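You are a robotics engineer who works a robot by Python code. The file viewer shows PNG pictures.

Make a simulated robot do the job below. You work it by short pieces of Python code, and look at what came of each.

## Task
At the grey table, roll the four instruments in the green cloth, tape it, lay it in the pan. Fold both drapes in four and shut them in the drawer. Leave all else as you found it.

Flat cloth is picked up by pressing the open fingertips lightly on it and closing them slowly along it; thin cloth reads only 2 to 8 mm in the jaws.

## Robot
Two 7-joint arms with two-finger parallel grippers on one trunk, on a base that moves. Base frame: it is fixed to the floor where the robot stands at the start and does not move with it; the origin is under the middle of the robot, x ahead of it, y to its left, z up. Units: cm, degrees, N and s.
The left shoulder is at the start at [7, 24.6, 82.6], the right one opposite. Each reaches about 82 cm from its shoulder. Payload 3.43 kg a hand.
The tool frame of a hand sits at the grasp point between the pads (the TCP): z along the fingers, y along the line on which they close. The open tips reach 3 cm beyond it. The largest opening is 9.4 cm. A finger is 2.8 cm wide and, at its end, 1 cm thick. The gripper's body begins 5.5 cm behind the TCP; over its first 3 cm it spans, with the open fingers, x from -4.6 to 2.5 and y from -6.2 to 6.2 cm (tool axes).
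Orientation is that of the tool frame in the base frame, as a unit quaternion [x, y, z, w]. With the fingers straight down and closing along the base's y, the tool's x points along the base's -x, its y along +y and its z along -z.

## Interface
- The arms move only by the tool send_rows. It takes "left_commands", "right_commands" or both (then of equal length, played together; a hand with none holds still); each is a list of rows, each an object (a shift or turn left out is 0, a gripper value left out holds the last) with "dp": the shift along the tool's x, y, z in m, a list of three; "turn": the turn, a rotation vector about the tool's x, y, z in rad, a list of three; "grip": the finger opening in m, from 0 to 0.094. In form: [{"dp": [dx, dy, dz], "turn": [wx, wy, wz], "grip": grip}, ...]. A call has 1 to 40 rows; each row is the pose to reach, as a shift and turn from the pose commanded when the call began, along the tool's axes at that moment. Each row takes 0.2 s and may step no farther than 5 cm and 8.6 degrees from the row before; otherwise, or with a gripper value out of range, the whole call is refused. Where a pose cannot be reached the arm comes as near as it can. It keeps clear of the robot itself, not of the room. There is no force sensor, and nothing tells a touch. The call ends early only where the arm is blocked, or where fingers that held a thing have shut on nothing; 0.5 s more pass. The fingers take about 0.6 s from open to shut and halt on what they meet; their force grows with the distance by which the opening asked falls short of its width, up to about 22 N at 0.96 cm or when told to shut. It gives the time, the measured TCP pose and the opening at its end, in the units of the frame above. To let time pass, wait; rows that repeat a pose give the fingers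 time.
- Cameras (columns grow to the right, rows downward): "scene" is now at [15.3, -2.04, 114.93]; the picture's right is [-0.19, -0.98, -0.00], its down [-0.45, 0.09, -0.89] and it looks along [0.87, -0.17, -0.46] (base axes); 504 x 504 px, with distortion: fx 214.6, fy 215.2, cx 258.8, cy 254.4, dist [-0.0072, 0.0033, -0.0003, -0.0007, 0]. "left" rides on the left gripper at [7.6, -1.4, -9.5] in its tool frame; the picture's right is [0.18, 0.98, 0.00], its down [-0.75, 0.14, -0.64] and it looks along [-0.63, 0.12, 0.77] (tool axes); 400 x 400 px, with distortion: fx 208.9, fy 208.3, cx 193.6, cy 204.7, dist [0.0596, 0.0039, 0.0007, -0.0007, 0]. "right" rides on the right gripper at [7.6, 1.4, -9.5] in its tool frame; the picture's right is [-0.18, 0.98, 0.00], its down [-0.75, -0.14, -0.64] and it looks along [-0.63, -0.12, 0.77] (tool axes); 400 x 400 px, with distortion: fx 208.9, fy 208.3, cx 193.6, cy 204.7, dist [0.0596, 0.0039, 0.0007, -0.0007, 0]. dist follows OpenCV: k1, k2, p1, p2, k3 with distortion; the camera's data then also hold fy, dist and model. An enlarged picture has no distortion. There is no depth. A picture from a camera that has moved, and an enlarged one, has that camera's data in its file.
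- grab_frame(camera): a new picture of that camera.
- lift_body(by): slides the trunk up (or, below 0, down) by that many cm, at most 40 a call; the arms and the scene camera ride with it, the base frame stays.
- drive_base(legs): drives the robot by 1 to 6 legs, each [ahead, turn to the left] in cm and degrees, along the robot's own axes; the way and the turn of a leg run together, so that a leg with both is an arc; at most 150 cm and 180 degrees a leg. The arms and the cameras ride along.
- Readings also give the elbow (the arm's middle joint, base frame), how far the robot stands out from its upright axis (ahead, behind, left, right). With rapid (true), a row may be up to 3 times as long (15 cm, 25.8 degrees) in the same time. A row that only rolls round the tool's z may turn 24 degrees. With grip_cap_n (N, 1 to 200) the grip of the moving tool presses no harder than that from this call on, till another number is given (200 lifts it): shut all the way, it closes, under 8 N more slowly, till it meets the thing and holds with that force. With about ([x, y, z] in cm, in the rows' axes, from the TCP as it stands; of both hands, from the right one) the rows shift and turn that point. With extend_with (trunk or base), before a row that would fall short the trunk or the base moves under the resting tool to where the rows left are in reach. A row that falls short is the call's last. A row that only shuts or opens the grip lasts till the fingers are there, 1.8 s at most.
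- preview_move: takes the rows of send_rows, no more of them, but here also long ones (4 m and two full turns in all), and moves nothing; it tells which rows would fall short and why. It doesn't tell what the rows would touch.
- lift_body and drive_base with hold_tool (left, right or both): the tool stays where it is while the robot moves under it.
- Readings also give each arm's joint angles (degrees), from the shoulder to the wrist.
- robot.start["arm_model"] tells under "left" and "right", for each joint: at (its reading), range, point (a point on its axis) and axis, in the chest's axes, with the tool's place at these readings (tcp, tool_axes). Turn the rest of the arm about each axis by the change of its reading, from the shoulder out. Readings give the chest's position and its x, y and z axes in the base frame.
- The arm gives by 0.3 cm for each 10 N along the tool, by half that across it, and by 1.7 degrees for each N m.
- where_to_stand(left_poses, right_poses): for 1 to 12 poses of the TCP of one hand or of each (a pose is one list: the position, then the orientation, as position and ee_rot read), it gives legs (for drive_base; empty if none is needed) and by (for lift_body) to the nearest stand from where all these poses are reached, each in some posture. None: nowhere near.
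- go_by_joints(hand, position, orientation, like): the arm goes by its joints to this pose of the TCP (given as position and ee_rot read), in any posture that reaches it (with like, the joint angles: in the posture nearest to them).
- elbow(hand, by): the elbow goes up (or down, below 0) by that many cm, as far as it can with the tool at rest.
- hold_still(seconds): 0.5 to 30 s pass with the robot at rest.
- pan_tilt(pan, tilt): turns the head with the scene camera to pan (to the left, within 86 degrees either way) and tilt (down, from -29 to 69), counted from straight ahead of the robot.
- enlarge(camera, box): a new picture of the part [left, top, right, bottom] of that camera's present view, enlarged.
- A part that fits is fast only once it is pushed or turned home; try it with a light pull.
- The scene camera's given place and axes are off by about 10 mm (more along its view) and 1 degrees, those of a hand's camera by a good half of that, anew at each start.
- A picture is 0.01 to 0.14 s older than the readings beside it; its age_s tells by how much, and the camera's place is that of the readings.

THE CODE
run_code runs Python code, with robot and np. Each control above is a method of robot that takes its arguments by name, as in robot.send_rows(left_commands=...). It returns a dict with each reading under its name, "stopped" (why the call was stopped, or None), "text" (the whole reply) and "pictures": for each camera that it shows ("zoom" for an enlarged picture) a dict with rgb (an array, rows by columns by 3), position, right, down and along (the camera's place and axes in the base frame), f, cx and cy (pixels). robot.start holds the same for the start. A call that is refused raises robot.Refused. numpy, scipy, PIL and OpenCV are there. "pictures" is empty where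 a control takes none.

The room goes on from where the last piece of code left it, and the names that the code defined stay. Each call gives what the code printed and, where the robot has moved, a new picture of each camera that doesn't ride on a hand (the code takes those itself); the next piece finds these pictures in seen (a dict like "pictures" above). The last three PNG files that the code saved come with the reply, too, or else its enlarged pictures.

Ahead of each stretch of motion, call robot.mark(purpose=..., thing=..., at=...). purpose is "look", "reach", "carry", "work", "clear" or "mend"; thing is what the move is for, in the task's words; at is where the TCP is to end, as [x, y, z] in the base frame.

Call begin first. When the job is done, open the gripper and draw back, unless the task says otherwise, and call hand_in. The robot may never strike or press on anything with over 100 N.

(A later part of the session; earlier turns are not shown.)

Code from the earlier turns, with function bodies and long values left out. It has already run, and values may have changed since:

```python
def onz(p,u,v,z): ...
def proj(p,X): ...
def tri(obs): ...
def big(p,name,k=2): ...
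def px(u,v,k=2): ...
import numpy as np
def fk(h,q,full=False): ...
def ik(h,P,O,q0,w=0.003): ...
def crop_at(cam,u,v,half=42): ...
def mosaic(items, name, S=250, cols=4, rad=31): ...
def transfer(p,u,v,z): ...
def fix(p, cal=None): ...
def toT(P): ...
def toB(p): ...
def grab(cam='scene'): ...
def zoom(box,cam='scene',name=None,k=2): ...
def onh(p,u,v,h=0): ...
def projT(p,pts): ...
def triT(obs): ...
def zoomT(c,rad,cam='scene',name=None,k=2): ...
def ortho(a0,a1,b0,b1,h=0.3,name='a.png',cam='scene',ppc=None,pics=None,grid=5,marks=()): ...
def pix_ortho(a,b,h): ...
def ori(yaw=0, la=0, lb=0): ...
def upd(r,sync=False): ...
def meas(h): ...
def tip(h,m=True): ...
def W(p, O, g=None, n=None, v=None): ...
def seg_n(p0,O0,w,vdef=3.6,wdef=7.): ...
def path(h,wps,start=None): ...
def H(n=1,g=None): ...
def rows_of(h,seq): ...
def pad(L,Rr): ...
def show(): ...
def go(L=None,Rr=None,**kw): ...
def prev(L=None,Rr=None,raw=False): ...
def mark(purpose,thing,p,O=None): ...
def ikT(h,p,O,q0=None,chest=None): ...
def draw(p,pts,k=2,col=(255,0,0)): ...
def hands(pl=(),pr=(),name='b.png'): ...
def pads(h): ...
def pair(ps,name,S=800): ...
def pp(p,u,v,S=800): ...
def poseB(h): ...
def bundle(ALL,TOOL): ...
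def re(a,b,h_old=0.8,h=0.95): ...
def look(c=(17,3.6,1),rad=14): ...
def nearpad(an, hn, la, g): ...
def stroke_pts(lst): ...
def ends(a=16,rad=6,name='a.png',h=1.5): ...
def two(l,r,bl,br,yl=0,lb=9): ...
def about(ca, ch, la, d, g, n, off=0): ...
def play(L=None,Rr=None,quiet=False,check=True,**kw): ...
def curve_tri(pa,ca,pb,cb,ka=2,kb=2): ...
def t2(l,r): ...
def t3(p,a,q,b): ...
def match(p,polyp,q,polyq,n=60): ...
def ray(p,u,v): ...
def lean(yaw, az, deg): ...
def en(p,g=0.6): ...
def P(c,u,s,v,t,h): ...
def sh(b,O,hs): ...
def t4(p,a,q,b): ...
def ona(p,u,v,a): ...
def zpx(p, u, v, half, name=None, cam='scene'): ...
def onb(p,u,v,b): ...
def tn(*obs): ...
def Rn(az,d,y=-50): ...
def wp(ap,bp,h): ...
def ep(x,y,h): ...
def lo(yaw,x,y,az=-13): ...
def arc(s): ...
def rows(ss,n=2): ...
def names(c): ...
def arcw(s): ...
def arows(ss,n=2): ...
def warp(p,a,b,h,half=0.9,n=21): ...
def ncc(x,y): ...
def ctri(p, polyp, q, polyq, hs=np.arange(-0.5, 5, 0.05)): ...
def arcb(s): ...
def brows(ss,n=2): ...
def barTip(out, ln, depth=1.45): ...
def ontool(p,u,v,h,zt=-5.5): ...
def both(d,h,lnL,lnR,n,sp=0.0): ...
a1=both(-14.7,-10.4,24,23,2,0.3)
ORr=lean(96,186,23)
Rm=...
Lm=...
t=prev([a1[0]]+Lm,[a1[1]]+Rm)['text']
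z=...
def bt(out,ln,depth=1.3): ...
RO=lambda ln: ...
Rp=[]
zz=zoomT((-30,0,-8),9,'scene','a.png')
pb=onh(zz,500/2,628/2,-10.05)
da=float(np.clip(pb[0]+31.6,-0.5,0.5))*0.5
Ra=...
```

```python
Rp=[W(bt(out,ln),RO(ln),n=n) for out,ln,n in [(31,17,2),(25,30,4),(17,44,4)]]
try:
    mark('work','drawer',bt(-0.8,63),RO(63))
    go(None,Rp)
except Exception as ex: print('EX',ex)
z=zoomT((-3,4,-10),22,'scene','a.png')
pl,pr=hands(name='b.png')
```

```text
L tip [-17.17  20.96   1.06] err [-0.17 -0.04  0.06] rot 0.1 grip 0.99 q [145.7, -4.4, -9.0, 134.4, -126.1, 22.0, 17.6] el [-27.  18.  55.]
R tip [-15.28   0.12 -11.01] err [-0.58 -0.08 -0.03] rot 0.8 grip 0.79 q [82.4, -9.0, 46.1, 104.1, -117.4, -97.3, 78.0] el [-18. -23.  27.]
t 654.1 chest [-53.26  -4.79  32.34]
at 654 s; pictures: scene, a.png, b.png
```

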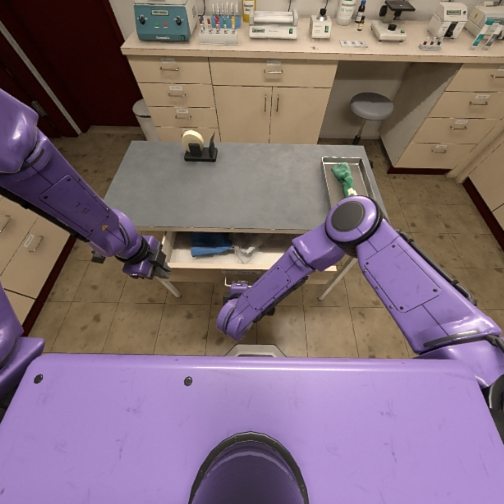

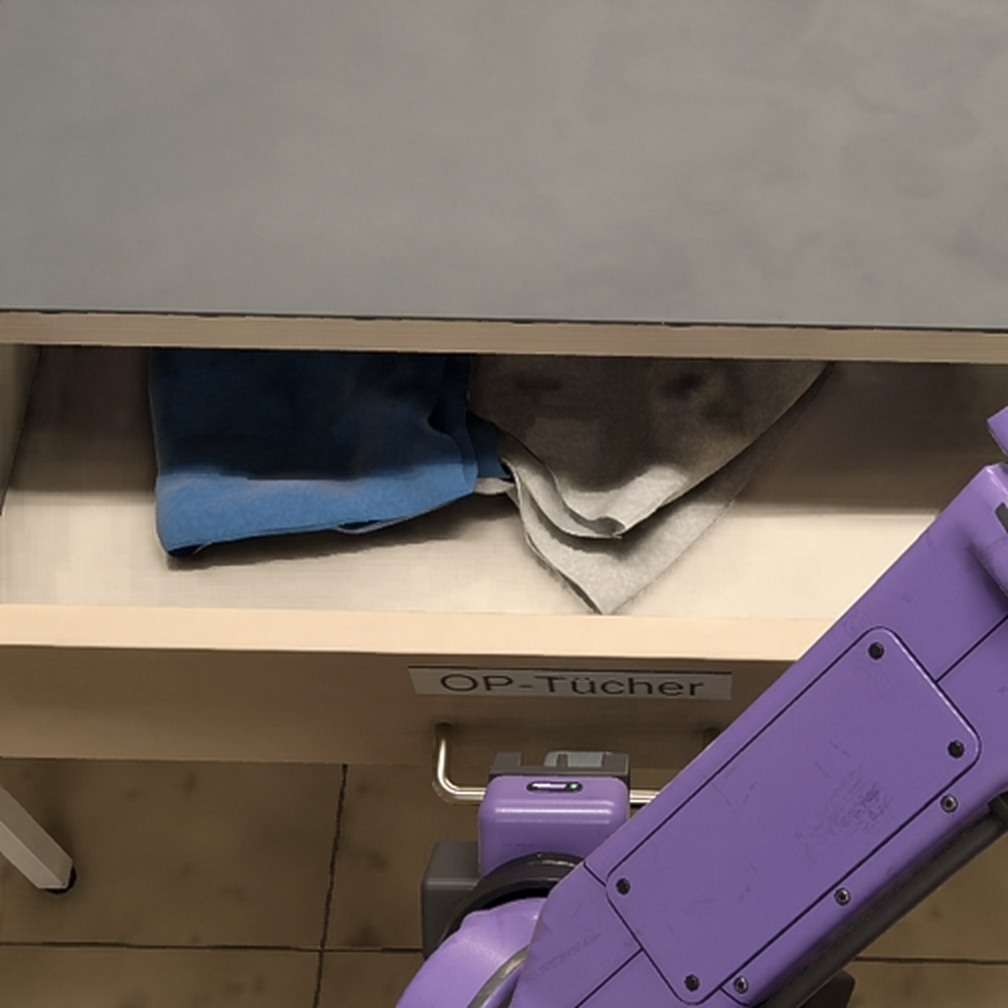

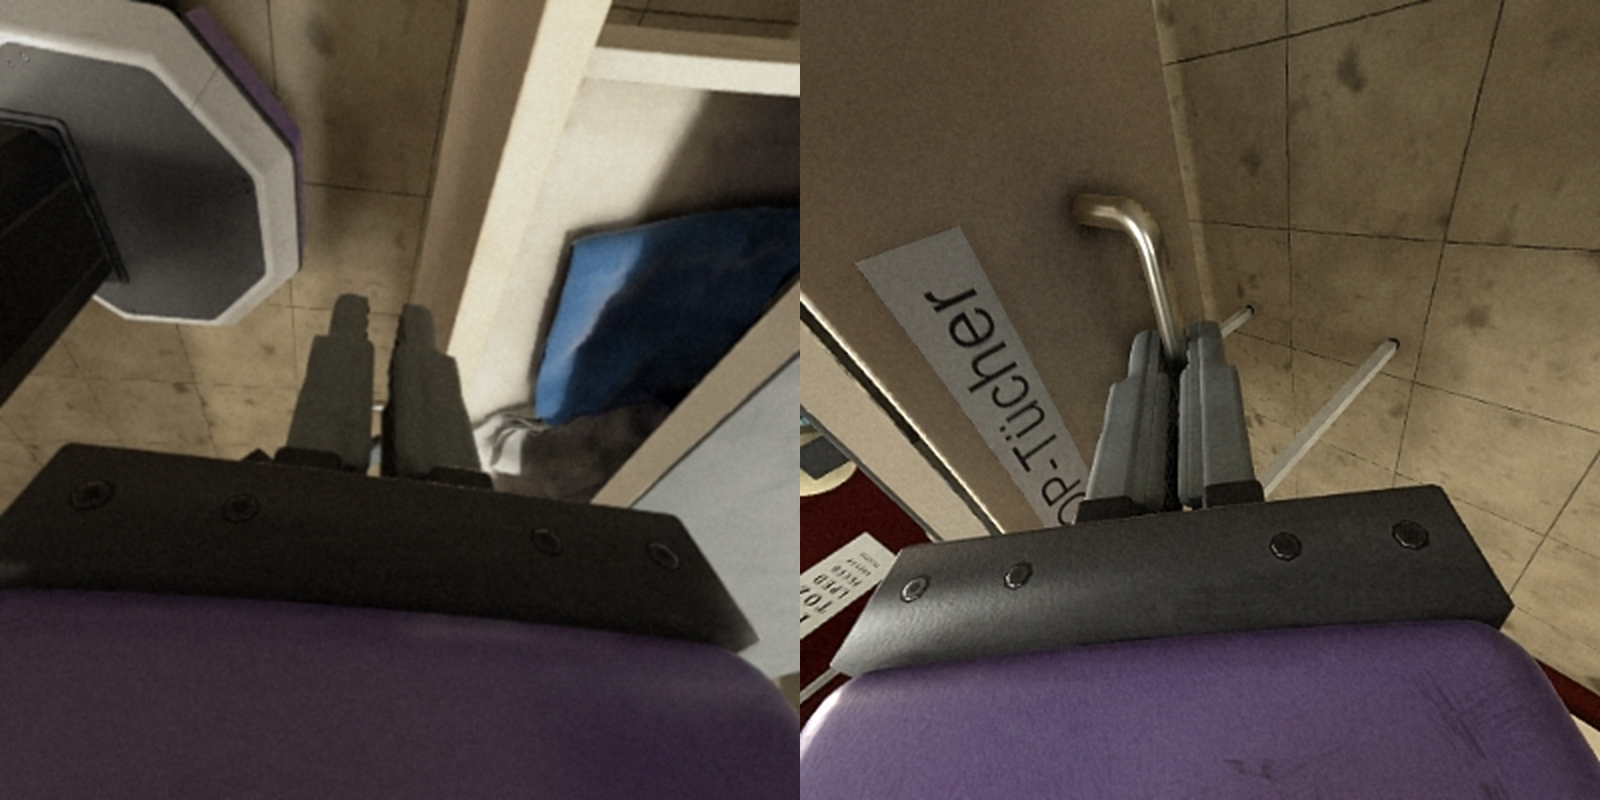

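```python
Rp=[W(bt(out,ln),RO(ln),n=n) for out,ln,n in [(11,54,3),(6,61,3),(1.5,63,3),(-1.0,63,4)]]
try:
    mark('work','drawer',bt(-1.0,63),RO(63))
    go(None,Rp)
except Exception as ex: print('EX',ex)
print(bt(0,63))
z=zoomT((2,0,-8),34,'scene','a.png')
pl,pr=hands(name='b.png')
```

```text
L tip [-17.29  20.91   1.12] err [-0.29 -0.09  0.12] rot 0.1 grip 0.99 q [145.5, -4.2, -8.9, 134.4, -125.9, 21.7, 17.5] el [-27.  18.  55.]
R tip [  2.7    0.13 -10.71] err [-0.86 -0.07 -0.07] rot 0.6 grip 0.77 q [80.3, -13.6, 36.6, 74.7, -133.5, -82.0, 71.6] el [-19. -21.  25.]
t 657.1 chest [-53.42  -4.84  32.45]
(np.float64(2.558308481444878), 0.2, np.float64(-10.640187649661412))
at 657 s; pictures: scene, a.png, b.png
```

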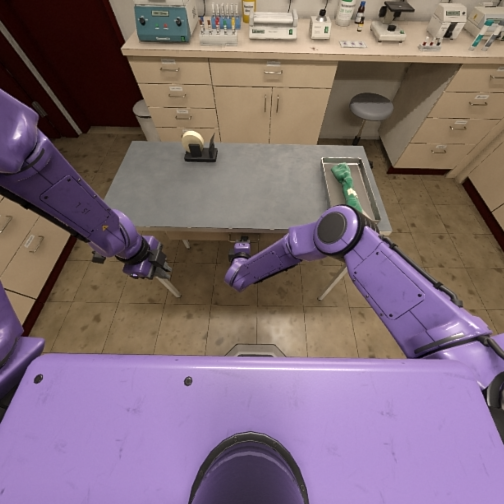

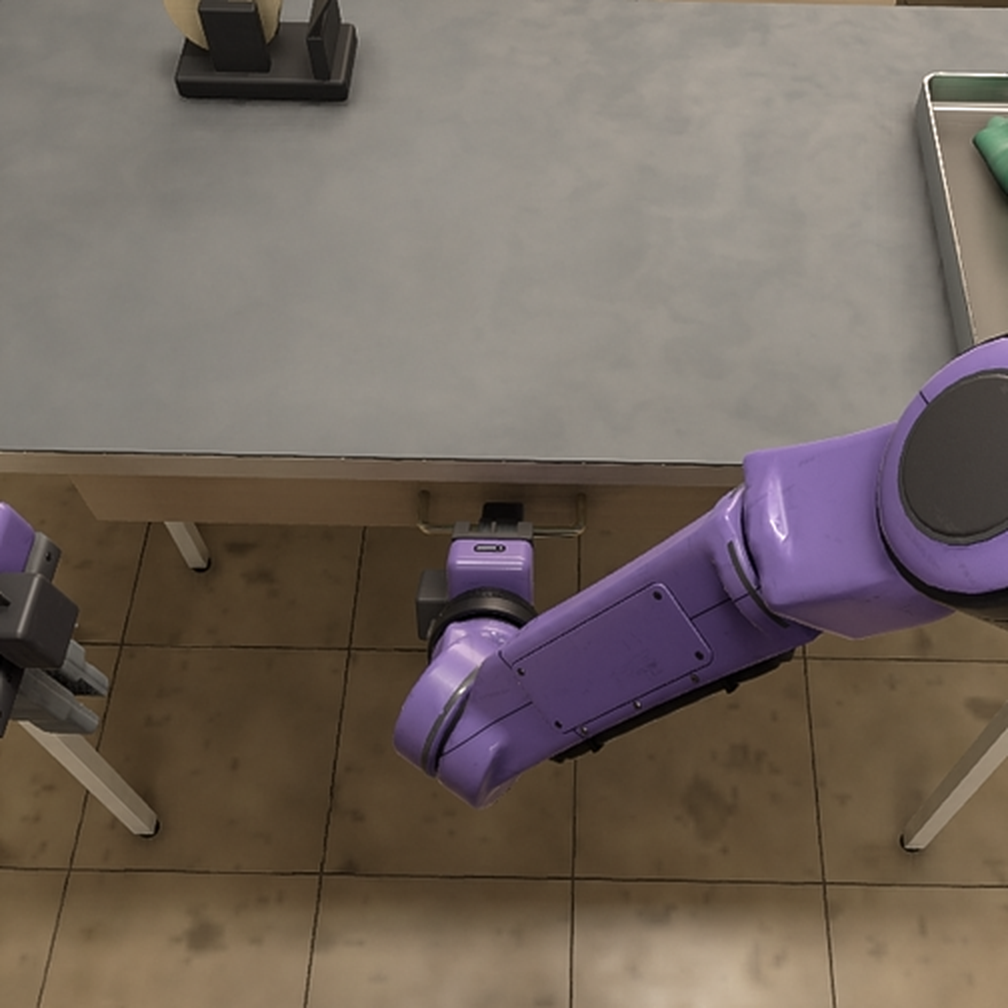

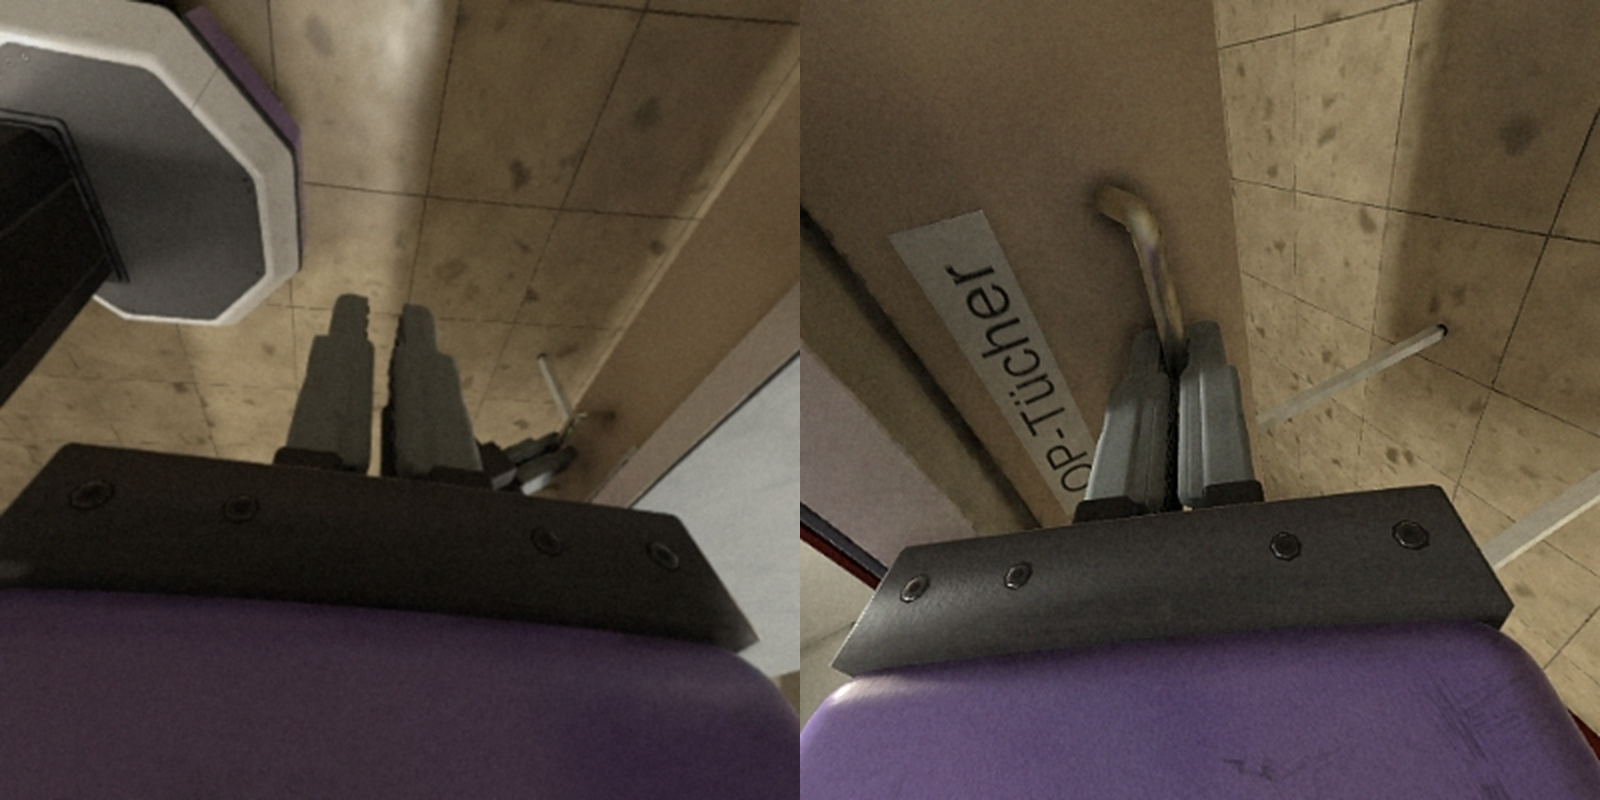

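```python
Rc=[W(bt(-0.1,63),RO(63),g=3.0,n=2),W((-3,0,-7.8),RO(62),n=2),W((-11,-7,-3),lean(98,190,45),g=7,n=4),W((-17,-16,1),lean(100,205,22),g=8,n=4)]
Lc=[H(4),H(8,g=8)]
t=prev(Lc,Rc)['text'];print(t[:600])
if 'fall short' not in t:
  try:
    mark('clear','drawer handle',(-17,-16,1),lean(100,205,22))
    go(Lc,Rc)
  except Exception as ex: print('EX',ex)
z=zoomT((2,0,-8),14,'scene','a.png')
z3=zoomT((18,-37,2),20,'scene','b.png')
z4=zoomT((20,0,0),55,'scene','c.png')
```

```text
12 rows: every row is in reach
every row is in reach
L tip [-17.06  20.92   1.03] err [-0.06 -0.08  0.03] rot 0.1 grip 8.03 q [145.7, -4.4, -9.0, 134.4, -125.7, 22.2, 17.0] el [-27.  18.  55.]
R tip [-16.98 -16.08   1.09] err [ 0.02 -0.08  0.09] rot 0.3 grip 8.03 q [128.7, 28.1, 31.4, 142.2, -117.5, -46.6, 35.3] el [-24. -42.  47.]
t 660.8 chest [-53.14  -4.79  32.34]
at 661 s; pictures: scene, a.png, b.png, c.png
```

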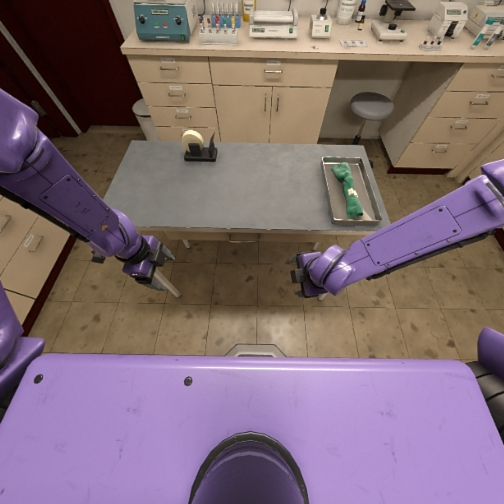

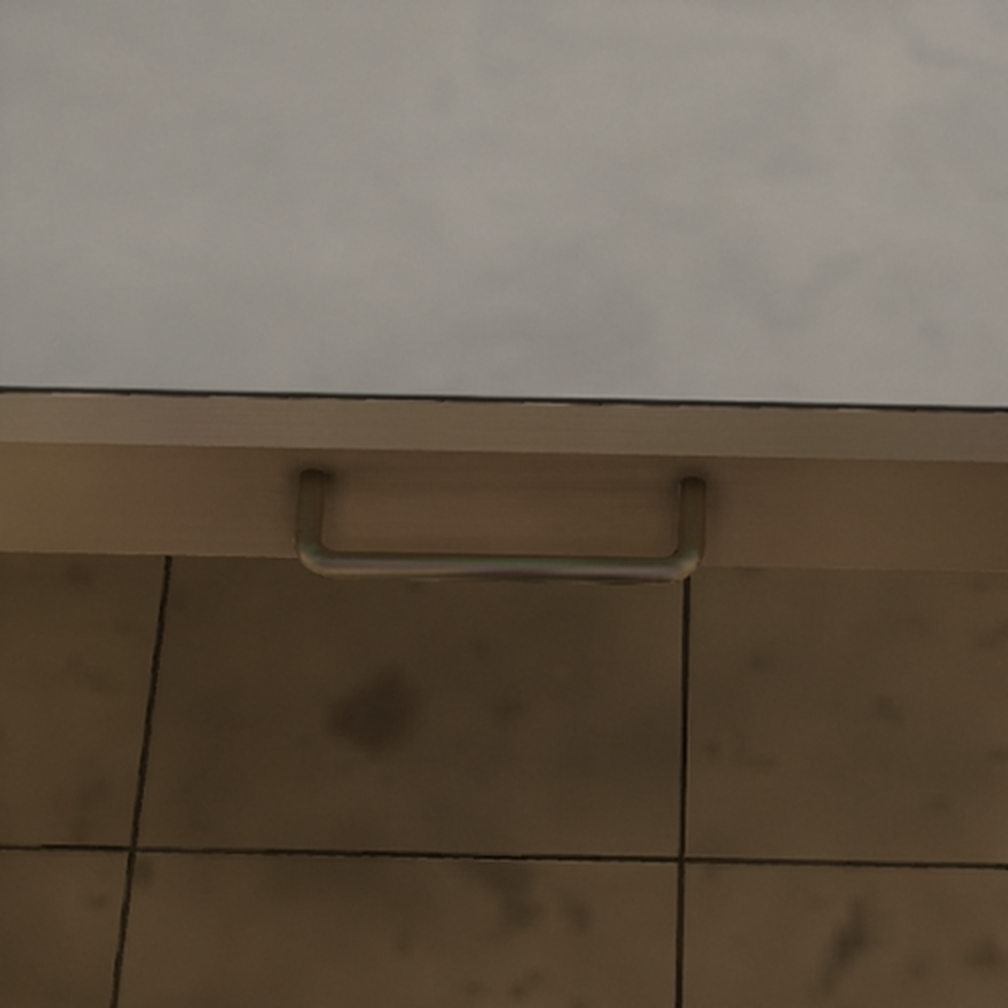

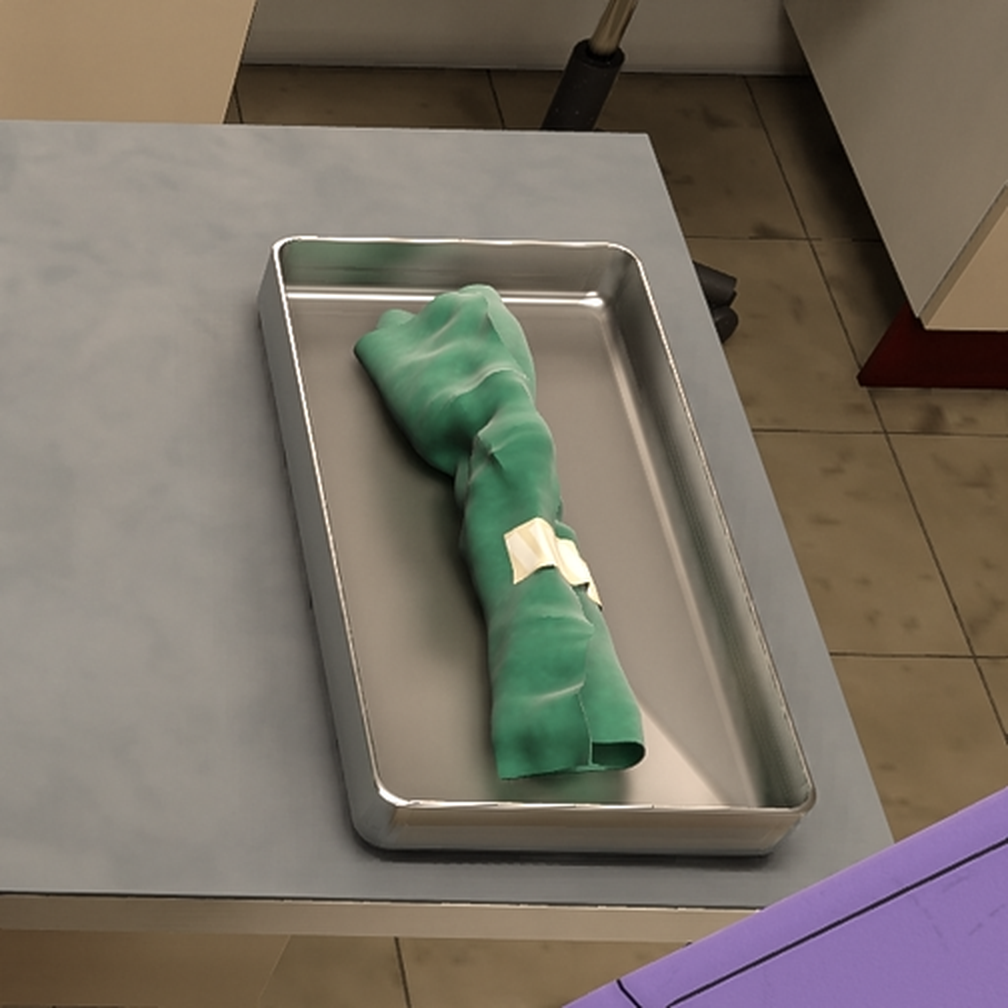

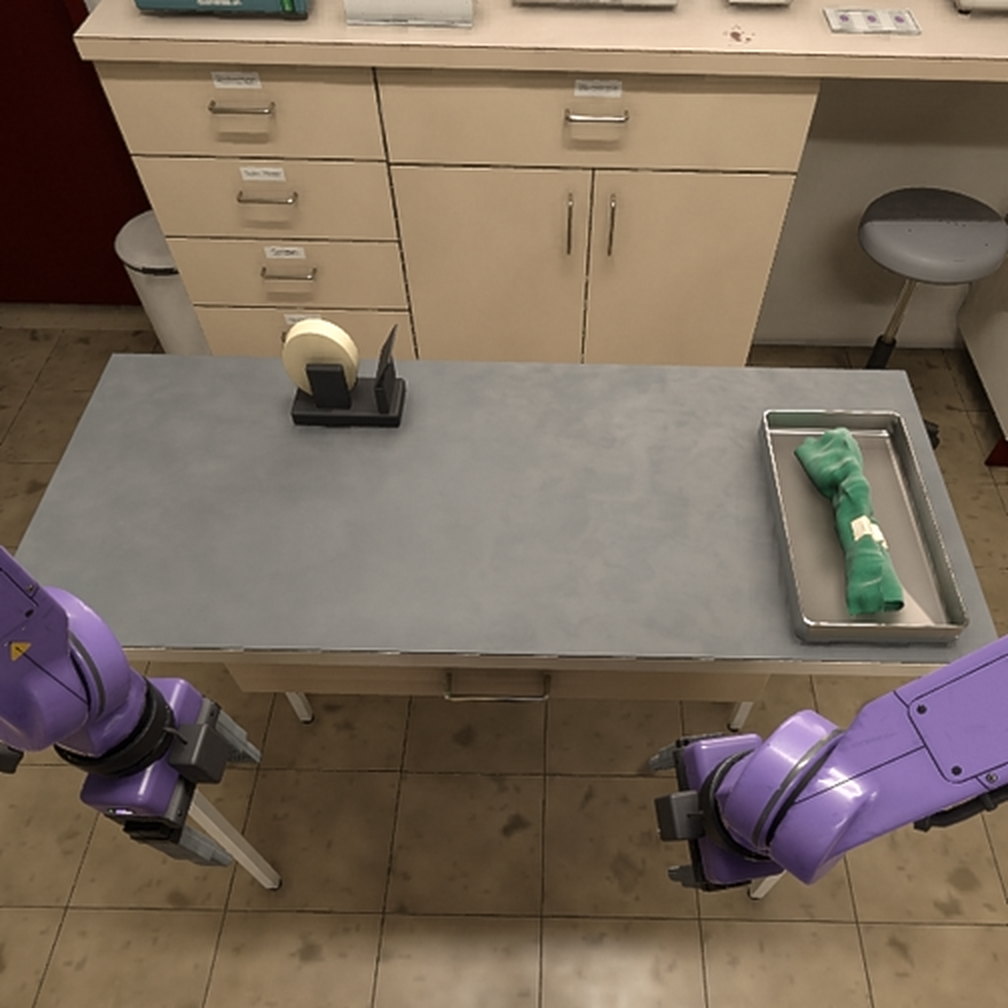

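```python
print(np.round(onh(z,500/2,568/2,-10.05),2), np.round(onh(z,900/2,570/2,-14.3),2))
```

```text
[  1.21   0.12 -10.05] [  4.11 -11.67 -14.3 ]
at 661 s; pictures: none, as the robot has not moved
```

Request:
hand_in()

```text
Handed in.
```

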